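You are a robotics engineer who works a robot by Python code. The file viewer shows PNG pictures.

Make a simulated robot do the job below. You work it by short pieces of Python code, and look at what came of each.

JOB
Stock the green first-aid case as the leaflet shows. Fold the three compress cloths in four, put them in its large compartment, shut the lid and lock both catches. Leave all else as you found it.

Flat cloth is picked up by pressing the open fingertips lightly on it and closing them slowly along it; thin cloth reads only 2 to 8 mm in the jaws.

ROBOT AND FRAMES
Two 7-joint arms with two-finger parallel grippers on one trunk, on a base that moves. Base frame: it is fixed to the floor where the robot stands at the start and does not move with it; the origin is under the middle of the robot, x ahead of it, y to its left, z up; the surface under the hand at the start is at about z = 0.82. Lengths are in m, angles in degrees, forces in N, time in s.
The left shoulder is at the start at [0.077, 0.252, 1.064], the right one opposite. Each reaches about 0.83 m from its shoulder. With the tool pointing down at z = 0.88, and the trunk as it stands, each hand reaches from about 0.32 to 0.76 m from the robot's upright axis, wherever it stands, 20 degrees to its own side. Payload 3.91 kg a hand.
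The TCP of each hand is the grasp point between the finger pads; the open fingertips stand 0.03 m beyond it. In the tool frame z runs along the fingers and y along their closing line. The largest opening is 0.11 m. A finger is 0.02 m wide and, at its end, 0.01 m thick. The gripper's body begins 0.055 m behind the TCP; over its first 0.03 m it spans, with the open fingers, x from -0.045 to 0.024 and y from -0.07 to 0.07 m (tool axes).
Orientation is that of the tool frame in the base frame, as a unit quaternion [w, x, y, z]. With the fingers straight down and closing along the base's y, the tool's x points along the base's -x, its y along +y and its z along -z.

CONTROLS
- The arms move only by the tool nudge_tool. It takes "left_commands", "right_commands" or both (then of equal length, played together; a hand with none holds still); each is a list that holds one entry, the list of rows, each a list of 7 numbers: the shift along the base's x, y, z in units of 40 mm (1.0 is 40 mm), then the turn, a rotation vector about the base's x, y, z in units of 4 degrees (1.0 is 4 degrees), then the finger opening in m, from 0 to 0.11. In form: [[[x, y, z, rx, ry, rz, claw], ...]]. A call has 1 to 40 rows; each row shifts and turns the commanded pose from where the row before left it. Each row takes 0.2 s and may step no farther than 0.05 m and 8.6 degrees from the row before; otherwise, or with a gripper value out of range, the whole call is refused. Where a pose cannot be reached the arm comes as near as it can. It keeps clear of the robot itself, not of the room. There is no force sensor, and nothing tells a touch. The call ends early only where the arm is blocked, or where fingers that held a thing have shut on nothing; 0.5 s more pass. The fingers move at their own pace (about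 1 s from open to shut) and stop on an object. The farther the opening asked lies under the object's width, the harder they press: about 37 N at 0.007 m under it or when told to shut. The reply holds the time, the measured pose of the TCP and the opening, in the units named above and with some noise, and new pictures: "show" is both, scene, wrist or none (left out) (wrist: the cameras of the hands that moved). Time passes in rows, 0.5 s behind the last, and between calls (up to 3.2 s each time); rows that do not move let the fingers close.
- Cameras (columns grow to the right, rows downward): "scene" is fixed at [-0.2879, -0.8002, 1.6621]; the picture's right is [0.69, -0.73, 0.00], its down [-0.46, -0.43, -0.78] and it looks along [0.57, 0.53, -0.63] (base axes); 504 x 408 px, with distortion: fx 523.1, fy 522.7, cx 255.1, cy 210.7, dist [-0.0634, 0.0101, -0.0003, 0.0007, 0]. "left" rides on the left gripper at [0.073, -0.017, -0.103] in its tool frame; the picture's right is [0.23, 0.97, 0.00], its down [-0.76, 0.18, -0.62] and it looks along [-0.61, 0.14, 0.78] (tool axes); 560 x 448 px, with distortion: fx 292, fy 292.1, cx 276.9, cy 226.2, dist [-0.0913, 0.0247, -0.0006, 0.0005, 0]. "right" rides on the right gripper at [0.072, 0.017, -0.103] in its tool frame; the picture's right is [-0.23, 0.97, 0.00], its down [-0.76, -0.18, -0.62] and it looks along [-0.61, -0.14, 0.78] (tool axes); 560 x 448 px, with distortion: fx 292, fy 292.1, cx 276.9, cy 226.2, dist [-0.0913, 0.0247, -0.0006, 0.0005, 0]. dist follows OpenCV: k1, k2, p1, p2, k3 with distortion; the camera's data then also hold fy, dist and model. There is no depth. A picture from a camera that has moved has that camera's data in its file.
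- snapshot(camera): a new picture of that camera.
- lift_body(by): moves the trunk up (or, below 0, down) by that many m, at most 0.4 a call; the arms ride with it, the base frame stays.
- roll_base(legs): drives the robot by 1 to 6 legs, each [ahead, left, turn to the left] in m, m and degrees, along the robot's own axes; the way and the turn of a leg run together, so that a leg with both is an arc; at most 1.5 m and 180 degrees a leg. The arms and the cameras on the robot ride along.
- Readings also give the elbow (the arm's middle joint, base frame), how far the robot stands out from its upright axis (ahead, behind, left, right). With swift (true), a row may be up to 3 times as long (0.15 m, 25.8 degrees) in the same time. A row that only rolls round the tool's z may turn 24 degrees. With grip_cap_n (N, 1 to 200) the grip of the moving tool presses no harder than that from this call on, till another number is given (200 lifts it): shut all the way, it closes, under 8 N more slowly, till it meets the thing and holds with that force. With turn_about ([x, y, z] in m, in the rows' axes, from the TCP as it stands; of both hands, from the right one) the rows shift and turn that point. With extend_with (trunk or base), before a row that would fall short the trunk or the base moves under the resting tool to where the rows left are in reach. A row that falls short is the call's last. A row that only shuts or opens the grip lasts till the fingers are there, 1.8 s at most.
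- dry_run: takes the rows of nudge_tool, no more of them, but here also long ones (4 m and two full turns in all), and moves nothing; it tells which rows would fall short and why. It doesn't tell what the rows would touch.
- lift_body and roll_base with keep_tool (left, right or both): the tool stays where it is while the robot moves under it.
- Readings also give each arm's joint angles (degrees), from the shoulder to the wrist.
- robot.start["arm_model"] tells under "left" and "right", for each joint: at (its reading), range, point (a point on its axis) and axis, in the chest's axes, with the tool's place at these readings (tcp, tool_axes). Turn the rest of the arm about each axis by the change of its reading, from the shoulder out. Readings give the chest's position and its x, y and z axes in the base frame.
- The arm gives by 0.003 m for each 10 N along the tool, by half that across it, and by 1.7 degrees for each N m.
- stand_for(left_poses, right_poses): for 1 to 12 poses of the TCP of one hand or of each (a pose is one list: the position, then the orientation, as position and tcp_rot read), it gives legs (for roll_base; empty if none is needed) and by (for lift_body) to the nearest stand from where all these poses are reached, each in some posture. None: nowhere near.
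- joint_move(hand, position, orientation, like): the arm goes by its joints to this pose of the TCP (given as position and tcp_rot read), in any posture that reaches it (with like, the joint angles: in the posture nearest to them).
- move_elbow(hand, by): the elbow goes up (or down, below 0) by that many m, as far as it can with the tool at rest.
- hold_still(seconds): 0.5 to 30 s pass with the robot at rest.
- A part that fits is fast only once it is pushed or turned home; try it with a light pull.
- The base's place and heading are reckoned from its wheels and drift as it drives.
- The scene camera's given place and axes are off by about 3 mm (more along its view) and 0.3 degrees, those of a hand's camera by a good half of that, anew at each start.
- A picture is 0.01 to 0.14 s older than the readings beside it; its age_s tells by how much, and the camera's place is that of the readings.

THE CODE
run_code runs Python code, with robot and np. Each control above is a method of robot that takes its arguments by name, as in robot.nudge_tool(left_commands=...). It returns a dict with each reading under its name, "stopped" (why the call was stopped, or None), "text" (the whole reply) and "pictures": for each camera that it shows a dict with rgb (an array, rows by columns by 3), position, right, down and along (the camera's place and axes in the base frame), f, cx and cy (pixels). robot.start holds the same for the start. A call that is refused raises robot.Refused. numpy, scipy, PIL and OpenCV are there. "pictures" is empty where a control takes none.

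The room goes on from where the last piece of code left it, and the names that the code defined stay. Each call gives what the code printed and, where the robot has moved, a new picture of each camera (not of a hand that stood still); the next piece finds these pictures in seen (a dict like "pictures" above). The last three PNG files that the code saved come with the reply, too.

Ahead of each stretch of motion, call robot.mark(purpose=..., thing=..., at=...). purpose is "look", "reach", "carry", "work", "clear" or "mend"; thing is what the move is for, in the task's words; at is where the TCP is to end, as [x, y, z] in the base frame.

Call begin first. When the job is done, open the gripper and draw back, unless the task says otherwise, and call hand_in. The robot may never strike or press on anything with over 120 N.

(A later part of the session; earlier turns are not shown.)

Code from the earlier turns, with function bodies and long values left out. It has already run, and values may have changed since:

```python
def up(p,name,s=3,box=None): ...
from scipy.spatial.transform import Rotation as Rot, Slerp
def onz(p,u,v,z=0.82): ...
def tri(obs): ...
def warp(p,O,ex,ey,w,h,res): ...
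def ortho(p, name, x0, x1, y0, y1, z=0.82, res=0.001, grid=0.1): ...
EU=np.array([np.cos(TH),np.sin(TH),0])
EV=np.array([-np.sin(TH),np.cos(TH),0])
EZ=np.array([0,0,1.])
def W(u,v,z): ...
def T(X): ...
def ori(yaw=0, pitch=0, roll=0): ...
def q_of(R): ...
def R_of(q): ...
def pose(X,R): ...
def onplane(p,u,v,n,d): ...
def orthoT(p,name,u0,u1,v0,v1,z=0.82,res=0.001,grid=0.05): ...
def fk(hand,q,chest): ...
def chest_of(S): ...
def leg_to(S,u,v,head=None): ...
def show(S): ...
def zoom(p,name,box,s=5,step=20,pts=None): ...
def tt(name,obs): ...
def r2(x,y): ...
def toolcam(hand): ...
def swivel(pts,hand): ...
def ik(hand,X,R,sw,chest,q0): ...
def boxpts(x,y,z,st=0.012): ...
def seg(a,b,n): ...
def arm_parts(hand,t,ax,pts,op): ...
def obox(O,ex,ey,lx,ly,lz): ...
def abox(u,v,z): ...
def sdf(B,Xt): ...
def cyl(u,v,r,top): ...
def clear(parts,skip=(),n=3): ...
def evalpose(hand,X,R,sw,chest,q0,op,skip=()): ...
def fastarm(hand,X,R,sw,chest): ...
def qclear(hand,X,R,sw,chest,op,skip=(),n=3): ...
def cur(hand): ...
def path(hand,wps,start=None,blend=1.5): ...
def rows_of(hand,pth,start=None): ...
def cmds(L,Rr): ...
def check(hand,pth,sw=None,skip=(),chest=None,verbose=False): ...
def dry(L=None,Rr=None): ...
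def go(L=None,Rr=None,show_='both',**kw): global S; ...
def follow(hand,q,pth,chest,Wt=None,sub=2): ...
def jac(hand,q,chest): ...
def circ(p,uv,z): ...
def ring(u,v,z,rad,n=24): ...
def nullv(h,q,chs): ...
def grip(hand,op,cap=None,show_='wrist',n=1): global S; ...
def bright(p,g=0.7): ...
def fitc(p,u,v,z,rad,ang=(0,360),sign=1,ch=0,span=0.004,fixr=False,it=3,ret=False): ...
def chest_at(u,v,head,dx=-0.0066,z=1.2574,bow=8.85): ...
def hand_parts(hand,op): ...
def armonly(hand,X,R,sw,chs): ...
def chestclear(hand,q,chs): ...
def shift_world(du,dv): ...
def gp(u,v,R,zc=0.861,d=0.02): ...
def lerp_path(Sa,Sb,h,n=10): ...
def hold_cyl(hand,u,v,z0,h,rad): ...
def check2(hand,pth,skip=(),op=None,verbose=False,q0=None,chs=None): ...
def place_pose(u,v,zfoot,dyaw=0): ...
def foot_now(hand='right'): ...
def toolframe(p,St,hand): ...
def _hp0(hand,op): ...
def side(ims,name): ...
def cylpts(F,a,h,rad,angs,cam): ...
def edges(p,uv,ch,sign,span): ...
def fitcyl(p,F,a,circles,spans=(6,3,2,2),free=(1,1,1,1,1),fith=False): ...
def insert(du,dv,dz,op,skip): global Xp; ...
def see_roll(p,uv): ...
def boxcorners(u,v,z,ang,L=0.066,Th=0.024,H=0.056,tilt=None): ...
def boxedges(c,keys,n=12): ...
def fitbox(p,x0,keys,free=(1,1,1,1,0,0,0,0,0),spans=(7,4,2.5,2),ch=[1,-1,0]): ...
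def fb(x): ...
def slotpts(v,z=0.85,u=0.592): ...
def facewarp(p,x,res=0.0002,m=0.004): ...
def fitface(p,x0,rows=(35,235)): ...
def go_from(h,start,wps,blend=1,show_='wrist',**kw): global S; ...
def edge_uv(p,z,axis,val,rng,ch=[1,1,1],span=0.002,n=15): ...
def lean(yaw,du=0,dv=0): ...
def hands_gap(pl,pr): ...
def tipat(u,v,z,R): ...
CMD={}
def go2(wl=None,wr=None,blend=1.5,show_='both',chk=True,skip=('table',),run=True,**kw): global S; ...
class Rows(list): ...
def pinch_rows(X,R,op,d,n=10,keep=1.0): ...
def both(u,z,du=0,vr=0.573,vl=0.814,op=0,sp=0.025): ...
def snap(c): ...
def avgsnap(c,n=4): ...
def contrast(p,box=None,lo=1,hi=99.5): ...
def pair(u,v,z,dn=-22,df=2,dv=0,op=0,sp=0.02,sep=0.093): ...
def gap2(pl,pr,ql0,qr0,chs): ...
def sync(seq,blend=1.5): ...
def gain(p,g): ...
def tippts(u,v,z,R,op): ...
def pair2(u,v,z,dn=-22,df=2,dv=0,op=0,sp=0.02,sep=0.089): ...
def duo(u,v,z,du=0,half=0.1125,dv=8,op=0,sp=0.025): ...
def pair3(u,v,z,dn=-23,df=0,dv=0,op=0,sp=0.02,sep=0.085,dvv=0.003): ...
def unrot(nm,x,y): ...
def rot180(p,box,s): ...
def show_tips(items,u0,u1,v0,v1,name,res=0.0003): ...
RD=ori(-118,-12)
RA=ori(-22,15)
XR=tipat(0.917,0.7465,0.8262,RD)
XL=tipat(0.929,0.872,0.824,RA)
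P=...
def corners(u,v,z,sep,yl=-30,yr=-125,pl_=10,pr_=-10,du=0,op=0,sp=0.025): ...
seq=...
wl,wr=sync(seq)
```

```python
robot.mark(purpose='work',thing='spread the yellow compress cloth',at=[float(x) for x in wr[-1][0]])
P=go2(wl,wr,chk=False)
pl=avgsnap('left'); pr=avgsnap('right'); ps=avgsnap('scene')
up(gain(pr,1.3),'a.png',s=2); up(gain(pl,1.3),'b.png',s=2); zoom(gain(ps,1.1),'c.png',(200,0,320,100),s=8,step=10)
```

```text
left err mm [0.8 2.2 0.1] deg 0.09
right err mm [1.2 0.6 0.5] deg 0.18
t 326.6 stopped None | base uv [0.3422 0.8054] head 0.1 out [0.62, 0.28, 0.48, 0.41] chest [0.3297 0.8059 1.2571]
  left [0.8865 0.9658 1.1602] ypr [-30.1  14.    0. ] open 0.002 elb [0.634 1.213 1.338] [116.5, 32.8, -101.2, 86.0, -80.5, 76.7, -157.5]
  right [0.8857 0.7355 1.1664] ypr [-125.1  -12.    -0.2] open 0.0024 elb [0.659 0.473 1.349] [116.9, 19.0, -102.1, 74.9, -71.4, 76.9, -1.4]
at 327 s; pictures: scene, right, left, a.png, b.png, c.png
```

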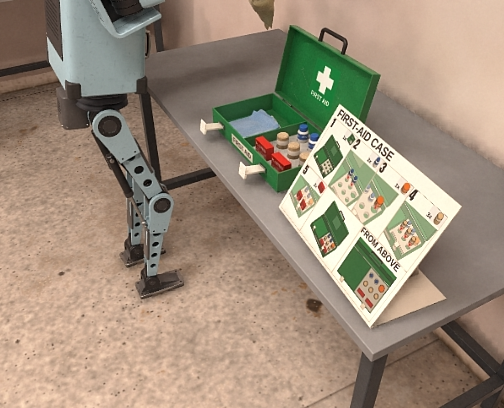

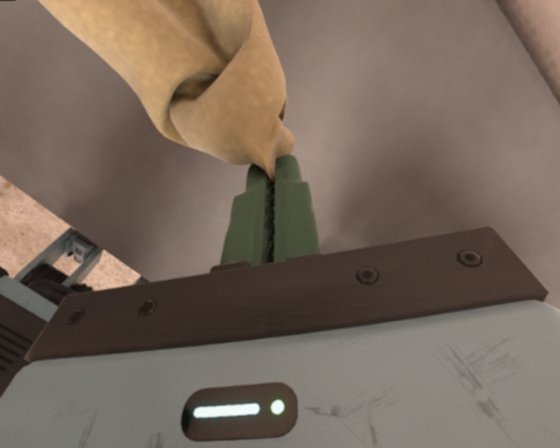

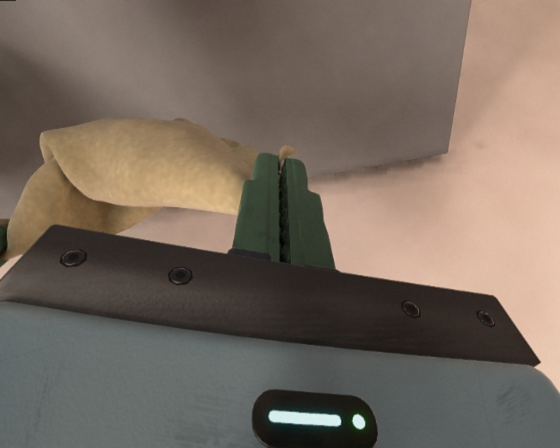

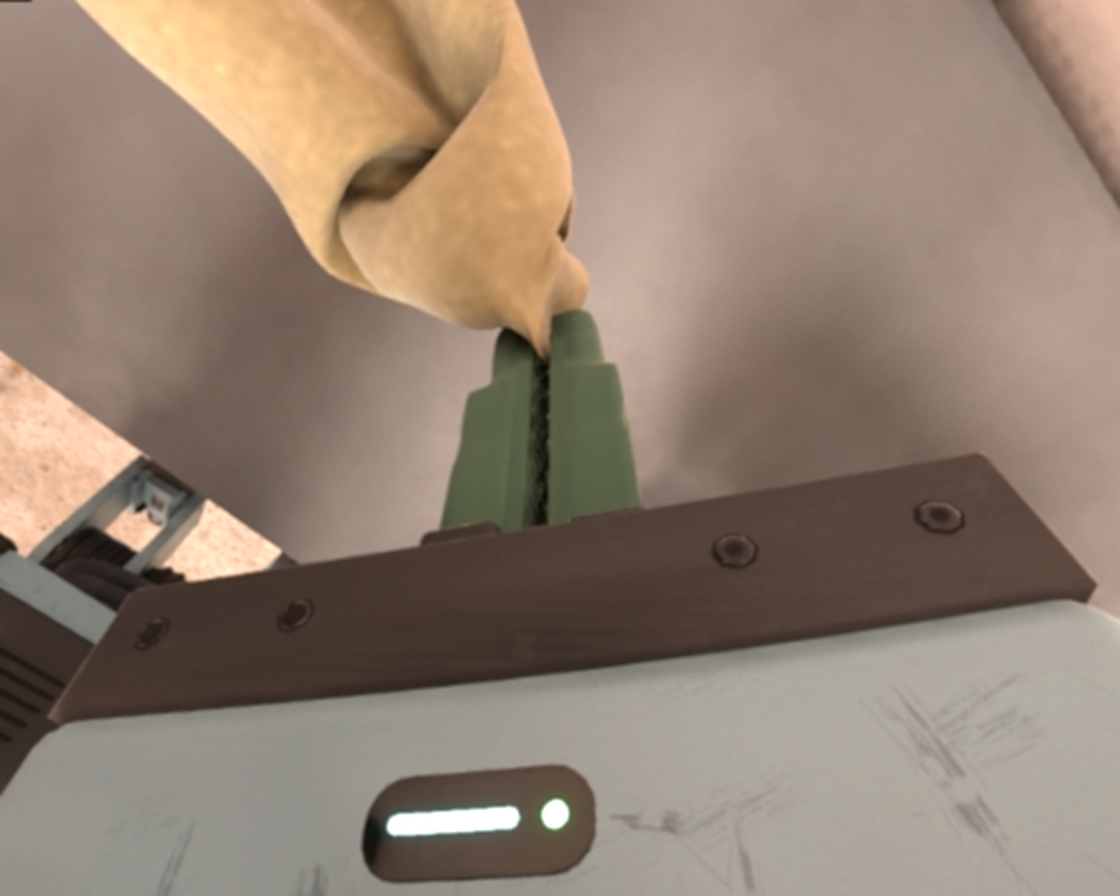

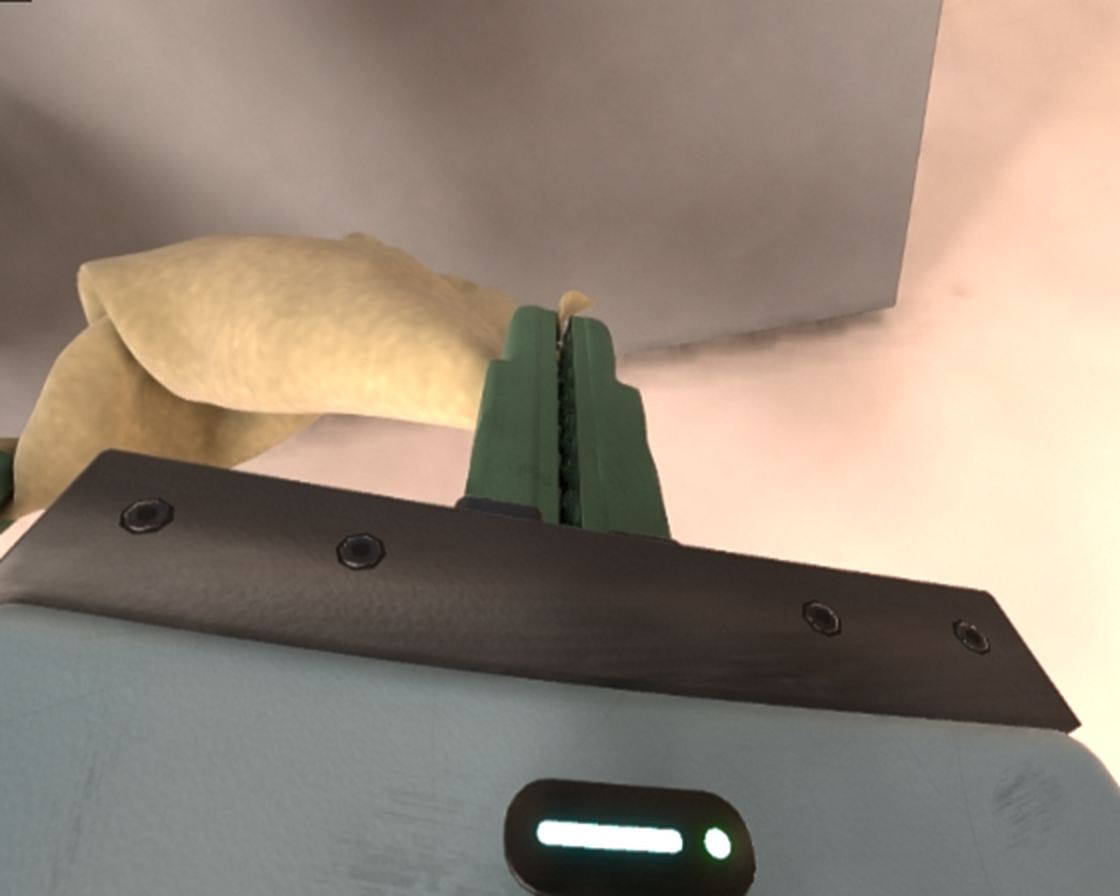

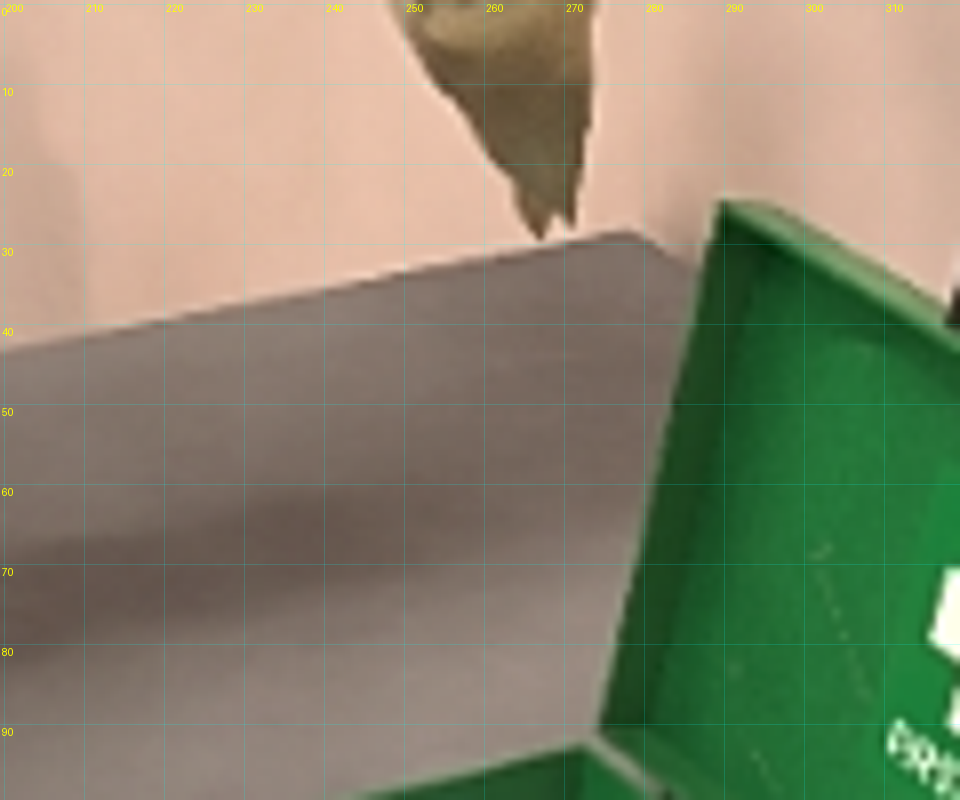

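```python
seq=[corners(0.895,0.862,0.27,0.30,yl=-34,yr=-105,pl_=14,pr_=-10,sp=0.025),corners(0.90,0.867,0.235,0.335,yl=-36,yr=-95,pl_=14,pr_=-8,sp=0.015)]
wl,wr=sync(seq)
go2(wl,wr,run=False)
```

```text
left rows 8 end sw 10 limit margins [54. 56. 43. 57. 81. 39. -0.] min clear [((0.24, 'body', 'wall'), 6), ((0.24, 'body', 'wall'), 7), ((0.242, 'body', 'wall'), 5)]
right rows 8 end sw 13 limit margins [ 53.  43.  44.  68.  91.  37. 134.] min clear [((0.135, 'shell', 'lid'), 7), ((0.138, 'shell', 'lid'), 6), ((0.145, 'shell', 'lid'), 5)]
hands gap (0.128, 'body', 'cam') at 0 end (0.2, 'body', 'cam')
every row is in reach
at 327 s; pictures: scene
```

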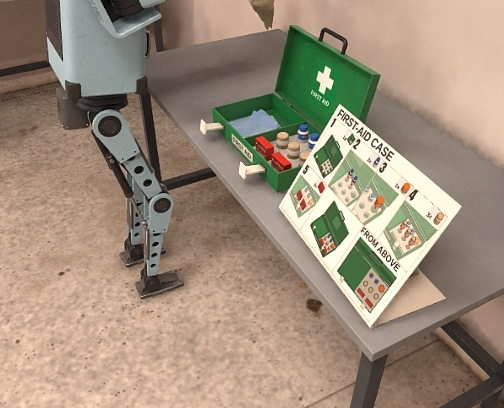

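```python
seq=[corners(0.89,0.862,0.275,0.295,yl=-29,yr=-107,pl_=14,pr_=-10,sp=0.025),corners(0.89,0.865,0.24,0.33,yl=-28,yr=-98,pl_=14,pr_=-8,sp=0.015)]
wl,wr=sync(seq)
robot.mark(purpose='work',thing='spread the yellow compress cloth',at=[float(x) for x in wr[-1][0]])
P=go2(wl,wr)
pl=avgsnap('left'); pr=avgsnap('right'); ps=avgsnap('scene')
up(gain(pr,1.3),'a.png',s=2); up(gain(pl,1.3),'b.png',s=2); zoom(gain(ps,1.1),'c.png',(200,0,320,100),s=8,step=10)
```

```text
left rows 7 end sw 11 limit margins [54. 57. 42. 54. 79. 39. 12.] min clear [((0.254, 'body', 'wall'), 0), ((0.254, 'body', 'wall'), 1), ((0.254, 'body', 'wall'), 2)]
right rows 7 end sw 13 limit margins [ 54.  43.  44.  69.  90.  37. 139.] min clear [((0.141, 'shell', 'lid'), 6), ((0.144, 'shell', 'lid'), 5), ((0.152, 'shell', 'lid'), 4)]
hands gap (0.129, 'body', 'cam') at 0 end (0.193, 'body', 'cam')
left err mm [0.3 1.6 0.3] deg 0.31
right err mm [0.7 1.5 0.1] deg 0.14
t 329.0 stopped None | base uv [0.3422 0.8054] head 0.1 out [0.61, 0.28, 0.53, 0.42] chest [0.3293 0.8059 1.2571]
  left [0.8859 1.035  1.0904] ypr [-28.2  14.3   0. ] open 0.002 elb [0.613 1.259 1.301] [110.4, 42.2, -103.7, 90.0, -86.1, 70.8, -160.5]
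  right [0.8881 0.6974 1.0964] ypr [-97.9  -8.   -0. ] open 0.0024 elb [0.664 0.457 1.305] [109.1, 21.8, -102.2, 73.2, -73.9, 78.3, -33.2]
at 330 s; pictures: scene, right, left, a.png, b.png, c.png
```

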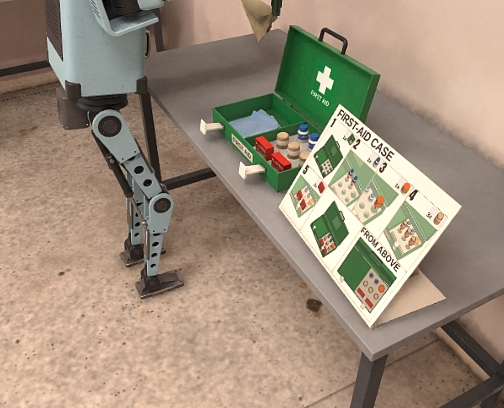

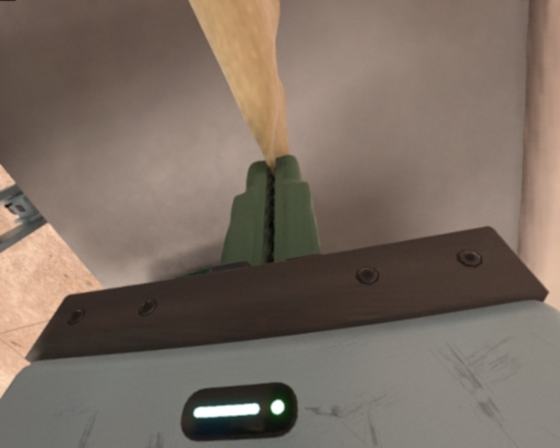

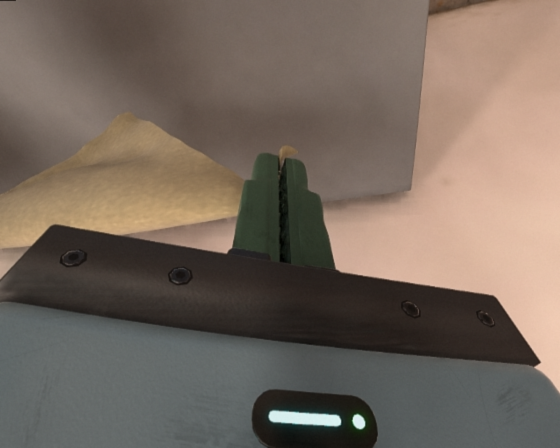

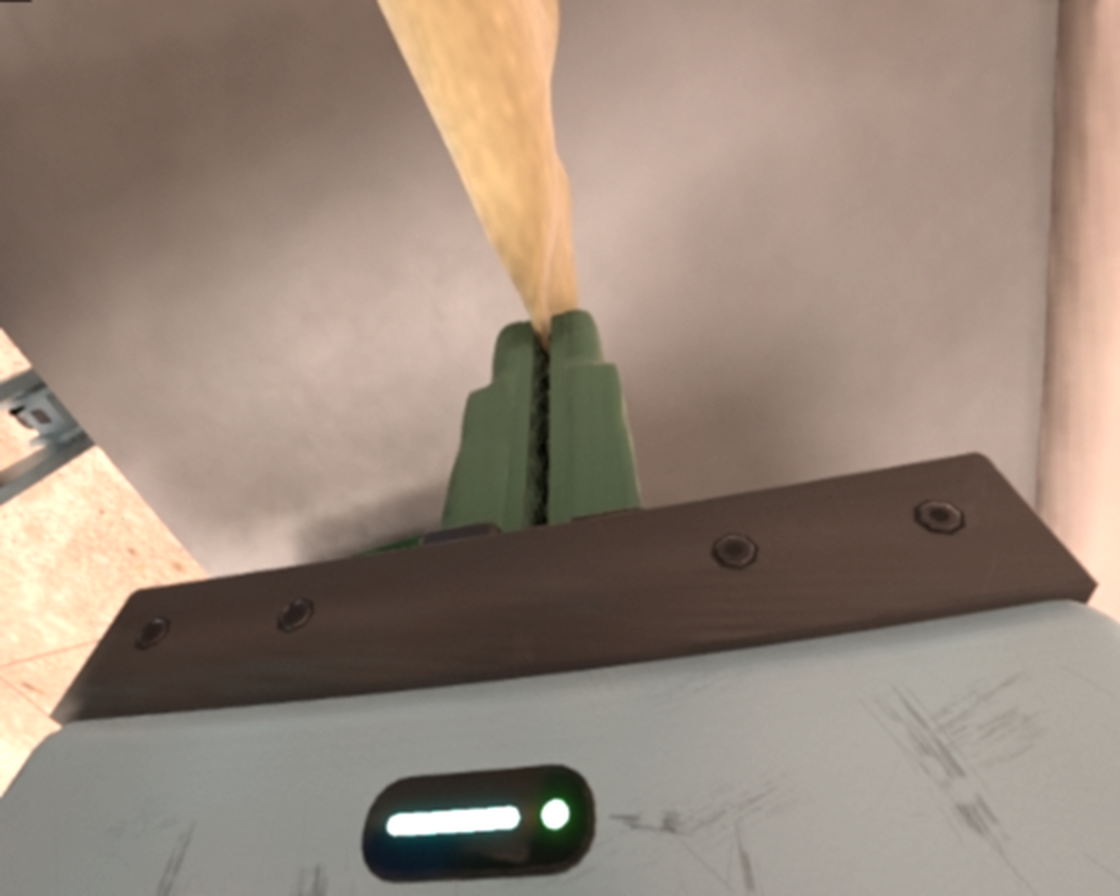

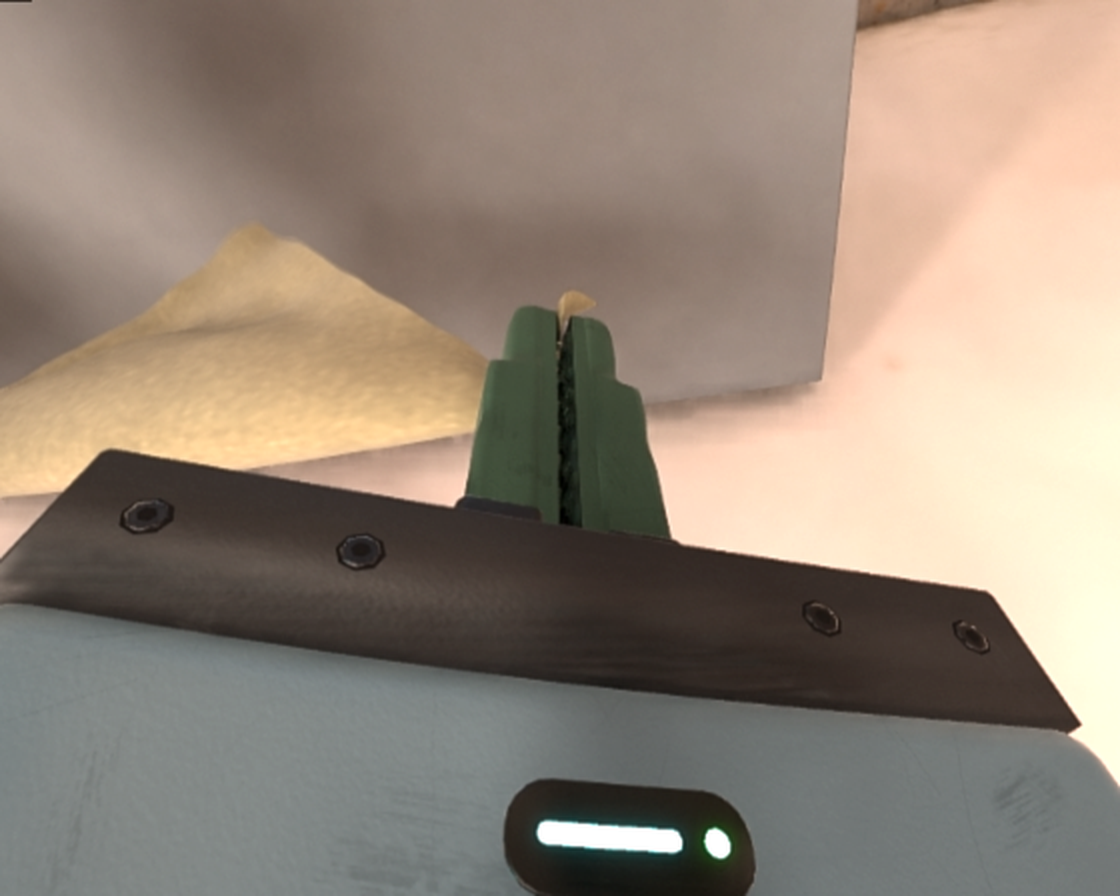

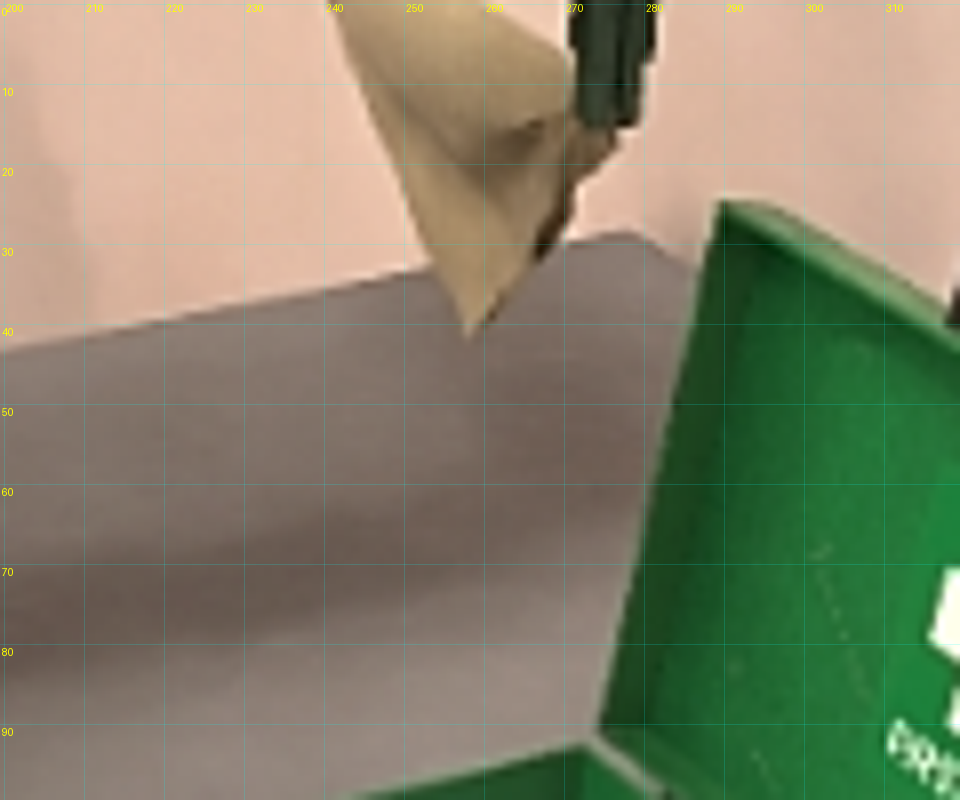

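```python
tt('apex',[(pl,126,112),(ps,258,41.5)])
kwc=dict(yl=-30,yr=-95,pl_=8,pr_=-6)
seq=[corners(0.875,0.865,0.195,0.33,yl=-28,yr=-98,pl_=14,pr_=-8,sp=0.022),corners(0.825,0.865,0.165,0.33,sp=0.022,yl=-29,yr=-96,pl_=12,pr_=-7),corners(0.76,0.865,0.115,0.33,sp=0.022,**kwc),corners(0.705,0.865,0.055,0.33,sp=0.02,**kwc),corners(0.675,0.865,0.012,0.33,sp=0.015,**kwc)]
wl,wr=sync(seq)
go2(wl,wr,run=False)
```

```text
apex [0.9031 0.8592 0.9165] [0.0049, 0.0049]
left rows 18 end sw 17 limit margins [60. 65. 27. 22. 40. 45. 12.] min clear [((0.257, 'body', 'wall'), 0), ((0.263, 'body', 'wall'), 1), ((0.272, 'body', 'wall'), 2)]
right rows 18 end sw 16 limit margins [ 61.  45.  27.  30.  53.  38. 140.] min clear [((0.097, 'shell', 'lid'), 7), ((0.097, 'shell', 'lid'), 8), ((0.098, 'shell', 'lid'), 6)]
hands gap (0.179, 'body', 'cam') at 9 end (0.179, 'body', 'cam')
every row is in reach
at 330 s; pictures: scene
```

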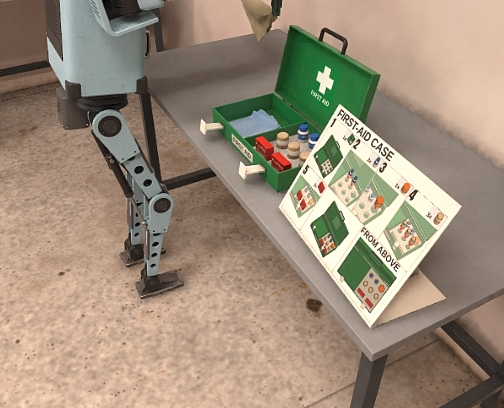

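```python
robot.mark(purpose='work',thing='lay the yellow compress cloth out as a triangle',at=[float(x) for x in wr[-1][0]])
P=go2(wl,wr,chk=False)
pl=avgsnap('left'); pr=avgsnap('right'); ps=avgsnap('scene')
up(gain(pr,1.3),'a.png',s=2); up(gain(pl,1.3),'b.png',s=2); zoom(gain(ps,1.1),'c.png',(160,20,290,110),s=8,step=10)
```

```text
left err mm [0.1 1.1 0.2] deg 0.08
right err mm [0.2 1.3 0.6] deg 0.18
t 334.1 stopped None | base uv [0.3422 0.8054] head 0.1 out [0.39, 0.28, 0.57, 0.47] chest [0.3292 0.8061 1.2574]
  left [0.6734 1.0332 0.8629] ypr [-30.    8.1  -0. ] open 0.002 elb [0.574 1.302 1.207] [90.6, 51.5, -121.2, 122.1, -124.0, 57.0, -127.2]
  right [0.6729 0.6982 0.869 ] ypr [-94.9  -5.9  -0.1] open 0.0024 elb [0.647 0.411 1.209] [93.0, 29.8, -120.4, 114.2, -110.6, 56.5, 5.8]
at 334 s; pictures: scene, right, left, a.png, b.png, c.png
```

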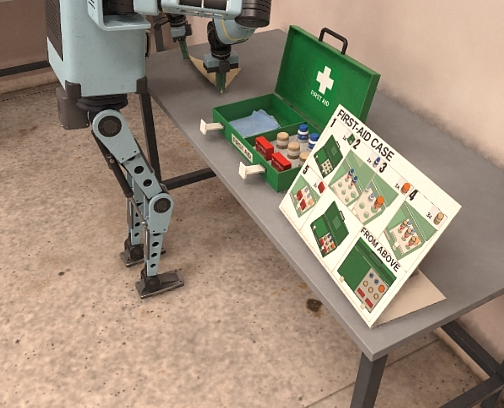

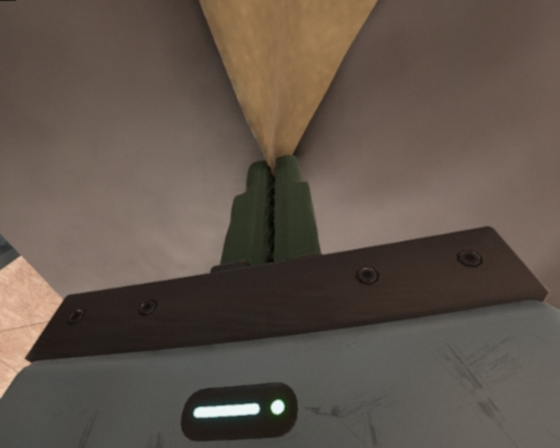

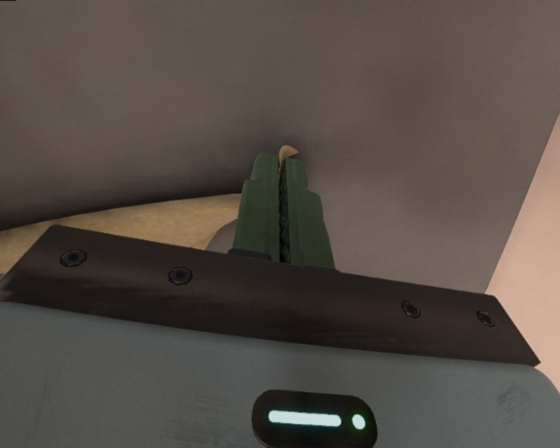

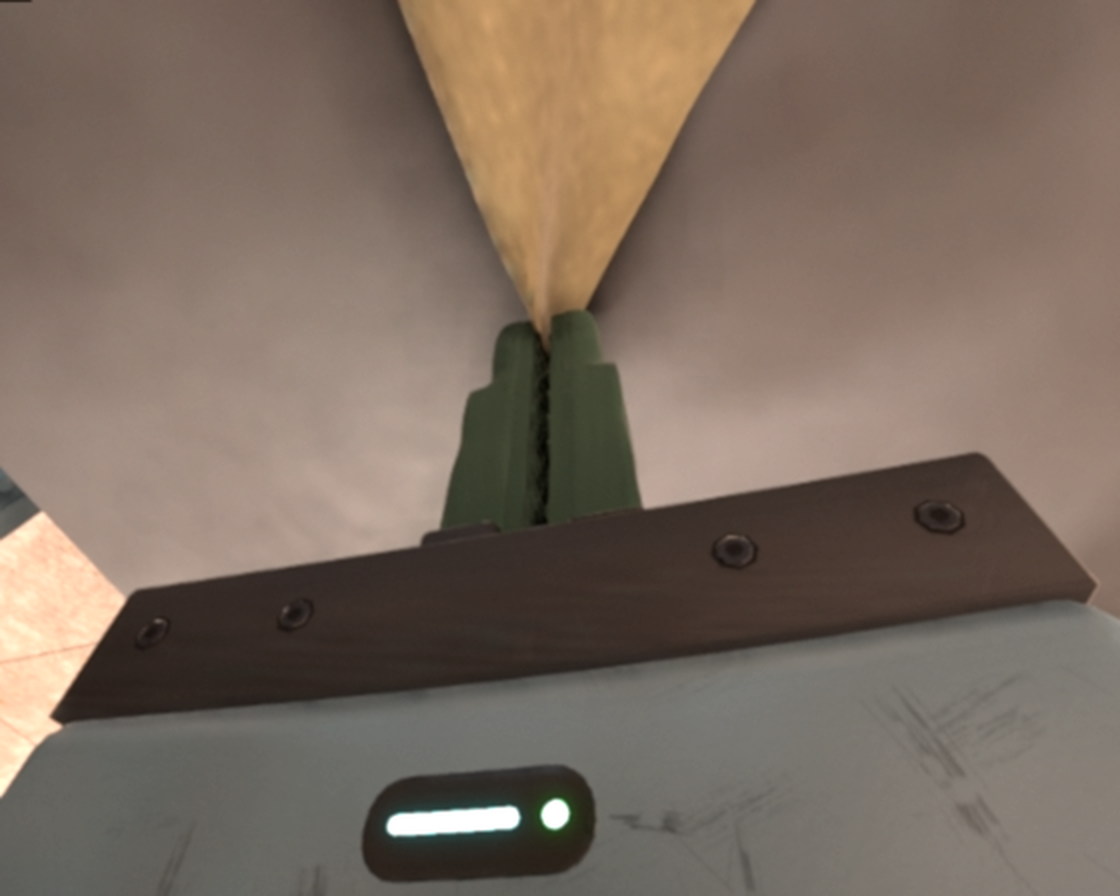

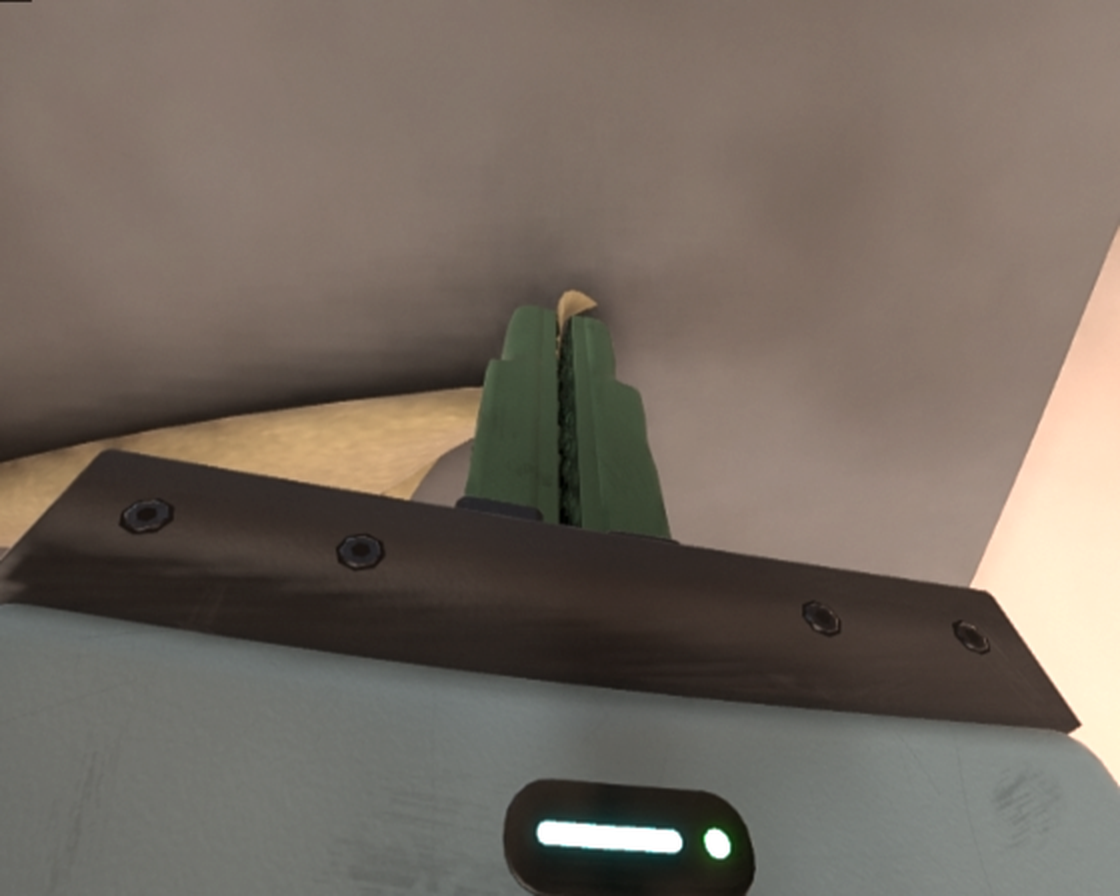

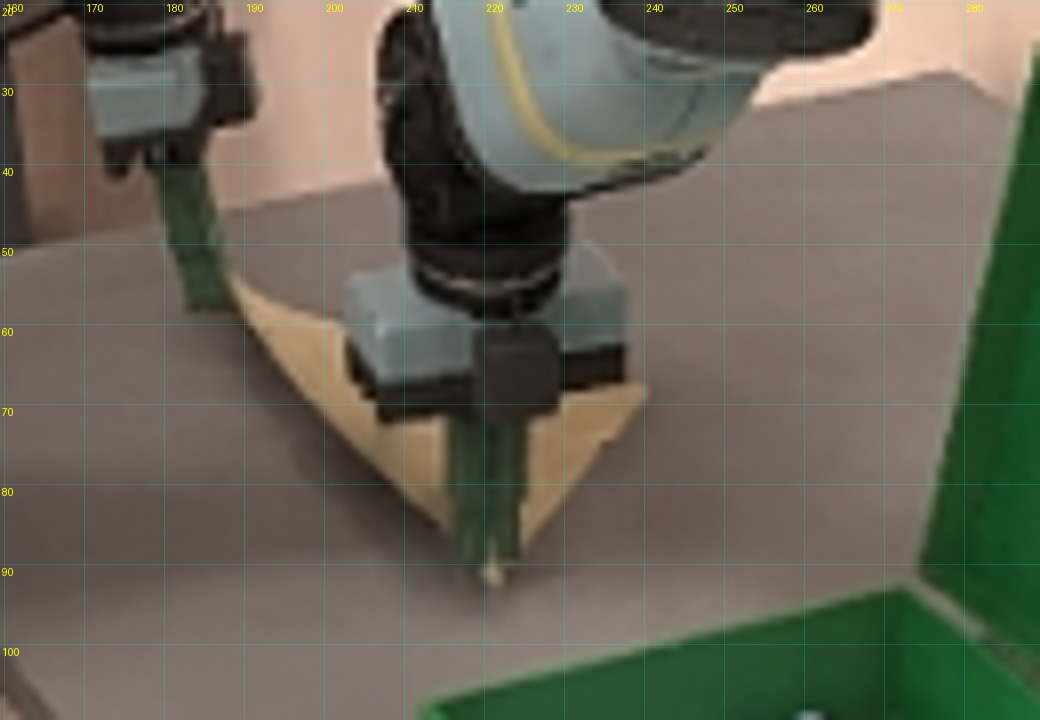

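```python
ap=T(onz(ps,240.5,68,0.822)); print(ap)
XL0,RL0=CMD['left']; RA=ori(0,6)
wl=[(XL0,RL0,0.03,0.02,2.5),(XL0+0.05*EZ+0.01*EU,RL0,0.044,0.022),(W(0.77,0.95,0.94),ori(-8,7),0.044,0.035),(tipat(ap[0]-0.02,ap[1]+0.005,0.89,RA),RA,0.044,0.03)]
pL=path('left',wl,start=CMD['left']); hands_gap(pL,[CMD['right']+(0.0,)])
robot.mark(purpose='reach',thing='top corner at the point of the yellow compress cloth',at=[float(x) for x in tipat(ap[0]-0.025,ap[1],0.82,RA)])
P=go2(wl,None)
pl=avgsnap('left',6); ps=avgsnap('scene')
zoom(gain(pl,1.4),'b.png',(120,0,440,260),s=3.6); orthoT(gain(pl,1.4),'a.png',0.72,0.88,0.77,0.96,z=0.823,res=0.0002,grid=0.025); zoom(gain(ps,1.1),'c.png',(160,20,290,110),s=8,step=10)
```

```text
[0.8365 0.8694 0.822 ]
hands gap (0.051, 'cam', 'cam') at 12 end (0.051, 'cam', 'cam')
left rows 13 end sw 11 limit margins [73. 42. 26. 19. 40. 46. 43.] min clear [((0.315, 'body', 'lid'), 12), ((0.323, 'body', 'lid'), 11), ((0.345, 'body', 'lid'), 10)]
left err mm [ 0.4  0.5 -0.2] deg 0.3
t 337.3 stopped None | base uv [0.3422 0.8054] head 0.1 out [0.51, 0.28, 0.4, 0.47] chest [0.3298 0.8062 1.2567]
  left [0.8137 0.8749 0.9196] ypr [0.  5.9 0.3] open 0.044 elb [0.672 1.139 1.212] [93.1, 19.0, -107.2, 88.2, -101.2, 69.2, -106.8]
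  right [0.6732 0.6979 0.8691] ypr [-94.9  -5.9  -0.1] open 0.0024 elb [0.647 0.41  1.209] [93.2, 29.8, -120.3, 114.4, -110.6, 56.7, 5.9]
at 337 s; pictures: scene, left, b.png, a.png, c.png
```

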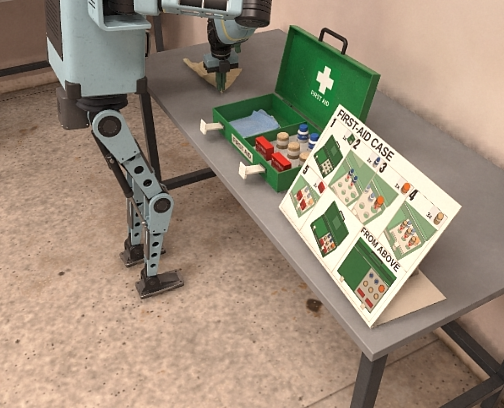

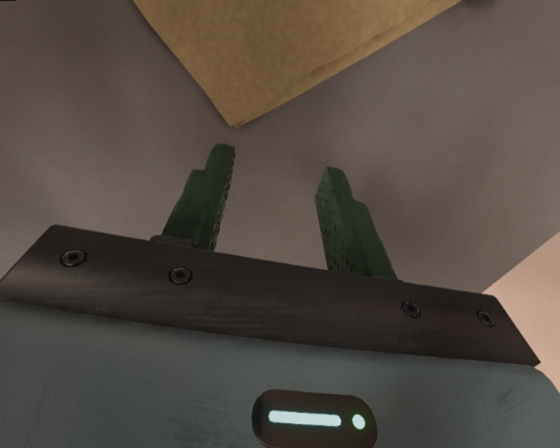

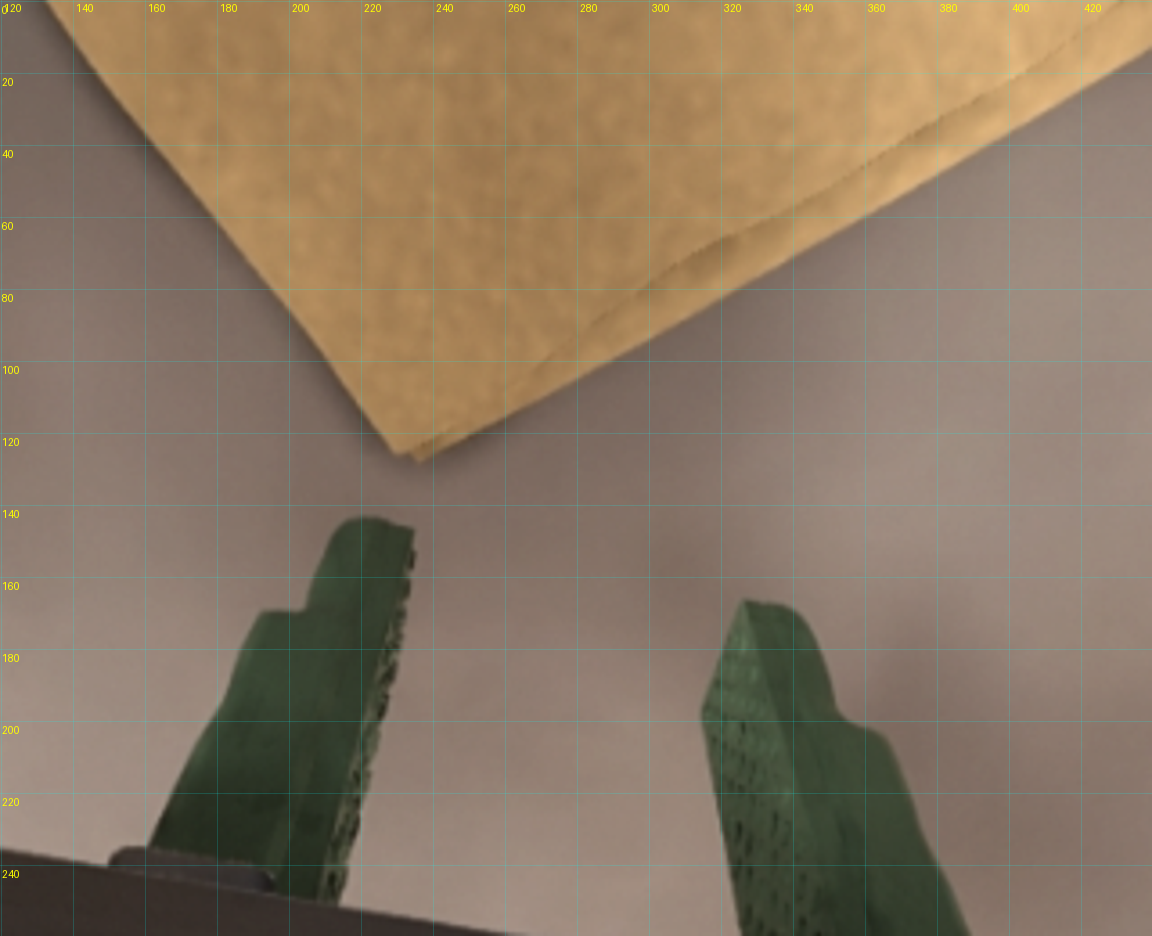

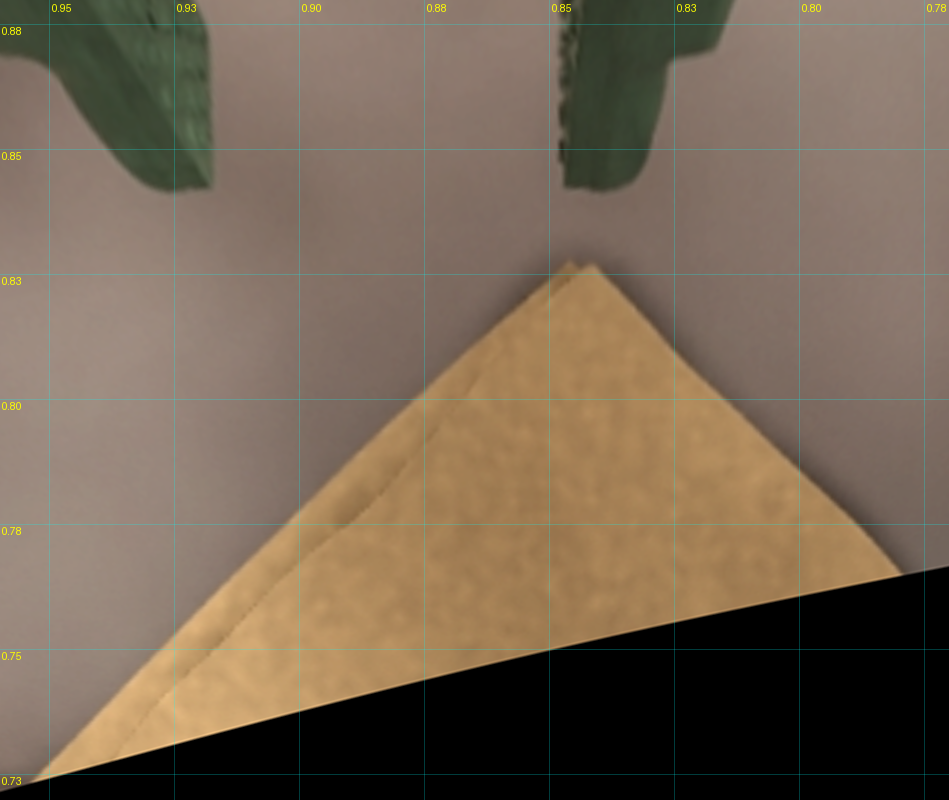

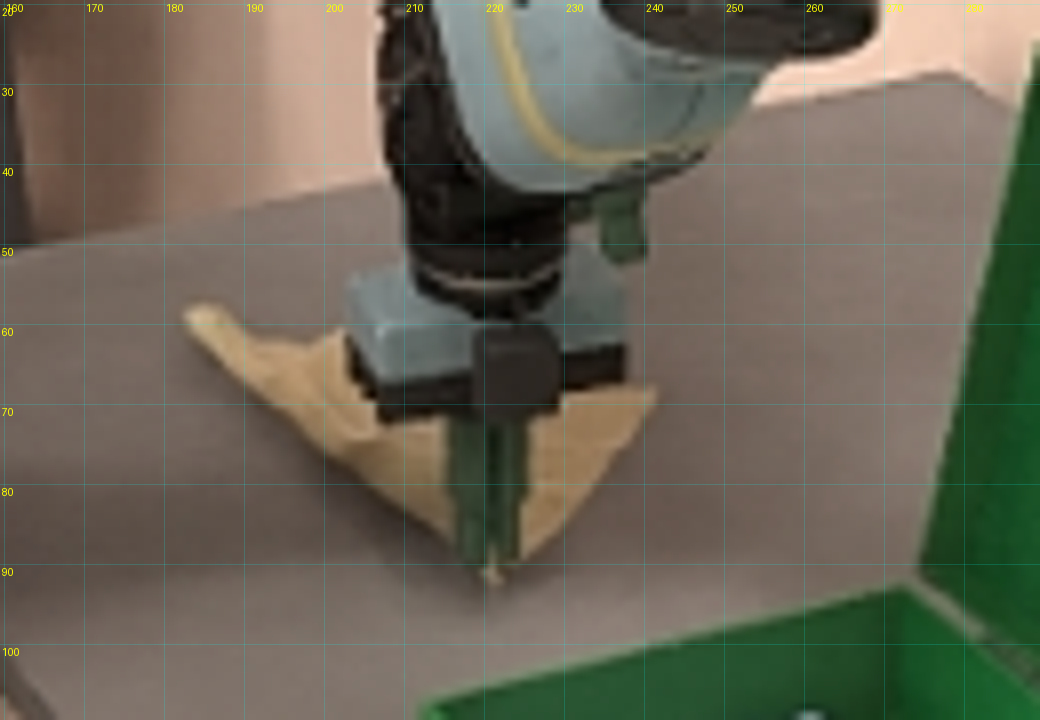

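```python
RA=ori(0,2); XL=tipat(0.792,0.840,0.8178,RA)
wl=[(XL+0.014*EZ,RA,0.042,0.02),(XL,RA,0.042,0.006)]
pL=path('left',wl,start=CMD['left']); hands_gap(pL,[CMD['right']+(0.0,)])
go2(wl,None,blend=1,run=False)
```

```text
hands gap (0.016, 'cam', 'cam') at 3 end (0.022, 'cam', 'cam')
left rows 7 end sw 9 limit margins [78. 35. 38. 56. 62. 46. 65.] min clear [((0.281, 'body', 'lid'), 4), ((0.281, 'body', 'lid'), 5), ((0.281, 'body', 'lid'), 6)]
every row is in reach
at 337 s; pictures: scene
```

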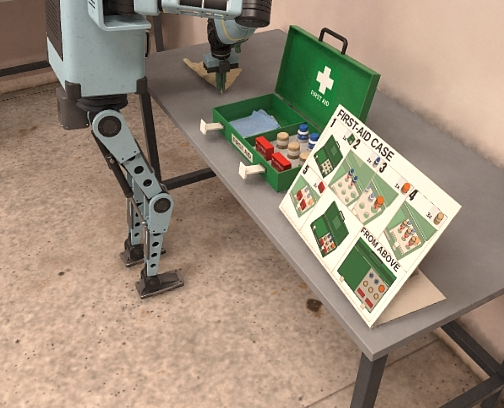

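```python
Rr=ori(-68,-8); XRc=tipat(0.673,0.70,0.8386,Rr)
wr=[(XRc,Rr,0,0.025)]
wl=[(XL+0.014*EZ,RA,0.042,0.016),(XL,RA,0.042,0.006)]
robot.mark(purpose='reach',thing='top corner at the point of the yellow compress cloth',at=[float(x) for x in XL])
P=go2(wl,wr,blend=1)
up(gain(P['left'],1.4),'b.png',s=2)
```

```text
left rows 8 end sw 9 limit margins [78. 35. 38. 56. 62. 46. 65.] min clear [((0.281, 'body', 'lid'), 5), ((0.281, 'body', 'lid'), 6), ((0.281, 'body', 'lid'), 7)]
right rows 5 end sw 20 limit margins [ 74.  52.  24.  30.  54.  59. 146.] min clear [((0.104, 'shell', 'lid'), 4), ((0.105, 'shell', 'lid'), 3), ((0.106, 'shell', 'lid'), 2)]
hands gap (0.019, 'cam', 'cam') at 3 end (0.025, 'cam', 'cam')
left err mm [0.3 1.3 2.7] deg 0.12
right err mm [0.6 1.2 0.1] deg 0.2
t 339.3 stopped None | base uv [0.3422 0.8054] head 0.1 out [0.49, 0.28, 0.36, 0.47] chest [0.3292 0.8061 1.2572]
  left [0.7913 0.8413 0.8505] ypr [ 0.1  2.1 -0. ] open 0.0411 elb [0.67  1.098 1.167] [85.2, 12.0, -108.9, 79.4, -102.1, 66.0, -107.1]
  right [0.6751 0.6974 0.8684] ypr [-68.1  -8.1   0.1] open 0.0024 elb [0.649 0.414 1.22 ] [95.4, 29.1, -122.9, 111.9, -103.5, 52.3, -25.9]
at 339 s; pictures: scene, right, left, b.png
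```

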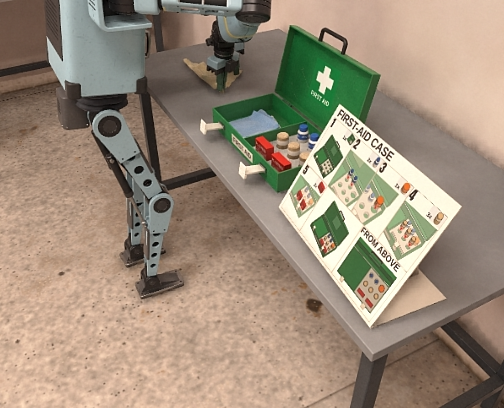

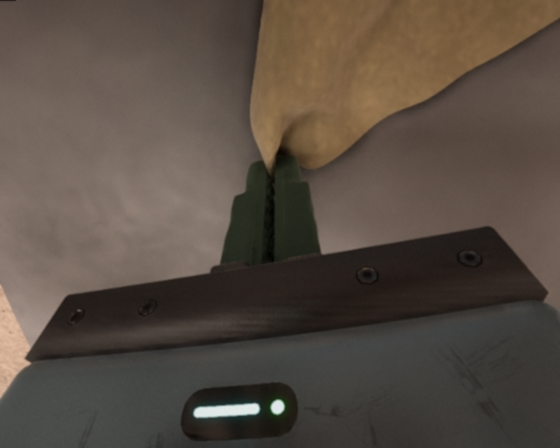

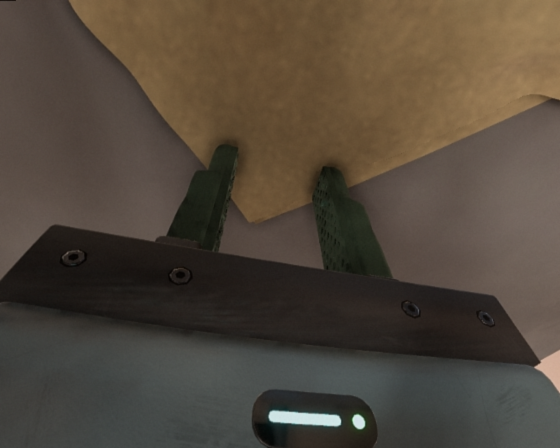

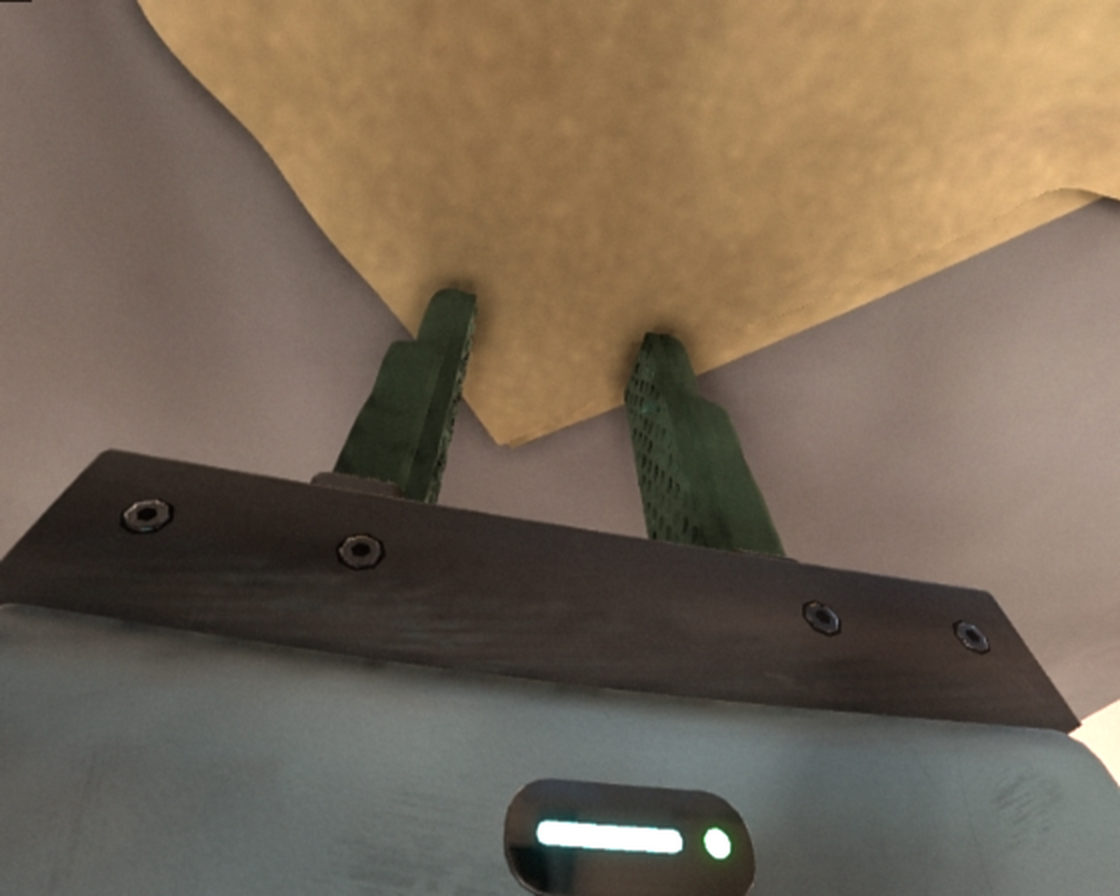

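```python
robot.mark(purpose='work',thing='pinch the top corner of the yellow compress cloth',at=[float(x) for x in XL])
P=go2(Rows(pinch_rows(XL+0.0005*EZ,RA,0.042,EV,keep=0,n=8)[1:]),None,chk=False)
up(gain(P['left'],1.4),'b.png',s=2)
```

```text
left err mm [1.1 0.4 2.2] deg 0.18
t 343.1 stopped None | base uv [0.3422 0.8054] head 0.1 out [0.49, 0.28, 0.36, 0.47] chest [0.3294 0.8061 1.2571]
  left [0.792  0.8404 0.8505] ypr [-0.2  2.  -0. ] open 0.0026 elb [0.67  1.097 1.167] [85.3, 11.8, -108.9, 79.2, -102.0, 66.0, -107.5]
  right [0.6753 0.6974 0.8688] ypr [-68.1  -8.1   0.1] open 0.0024 elb [0.649 0.413 1.22 ] [95.4, 29.1, -122.9, 112.0, -103.5, 52.3, -25.8]
at 343 s; pictures: scene, left, b.png
```

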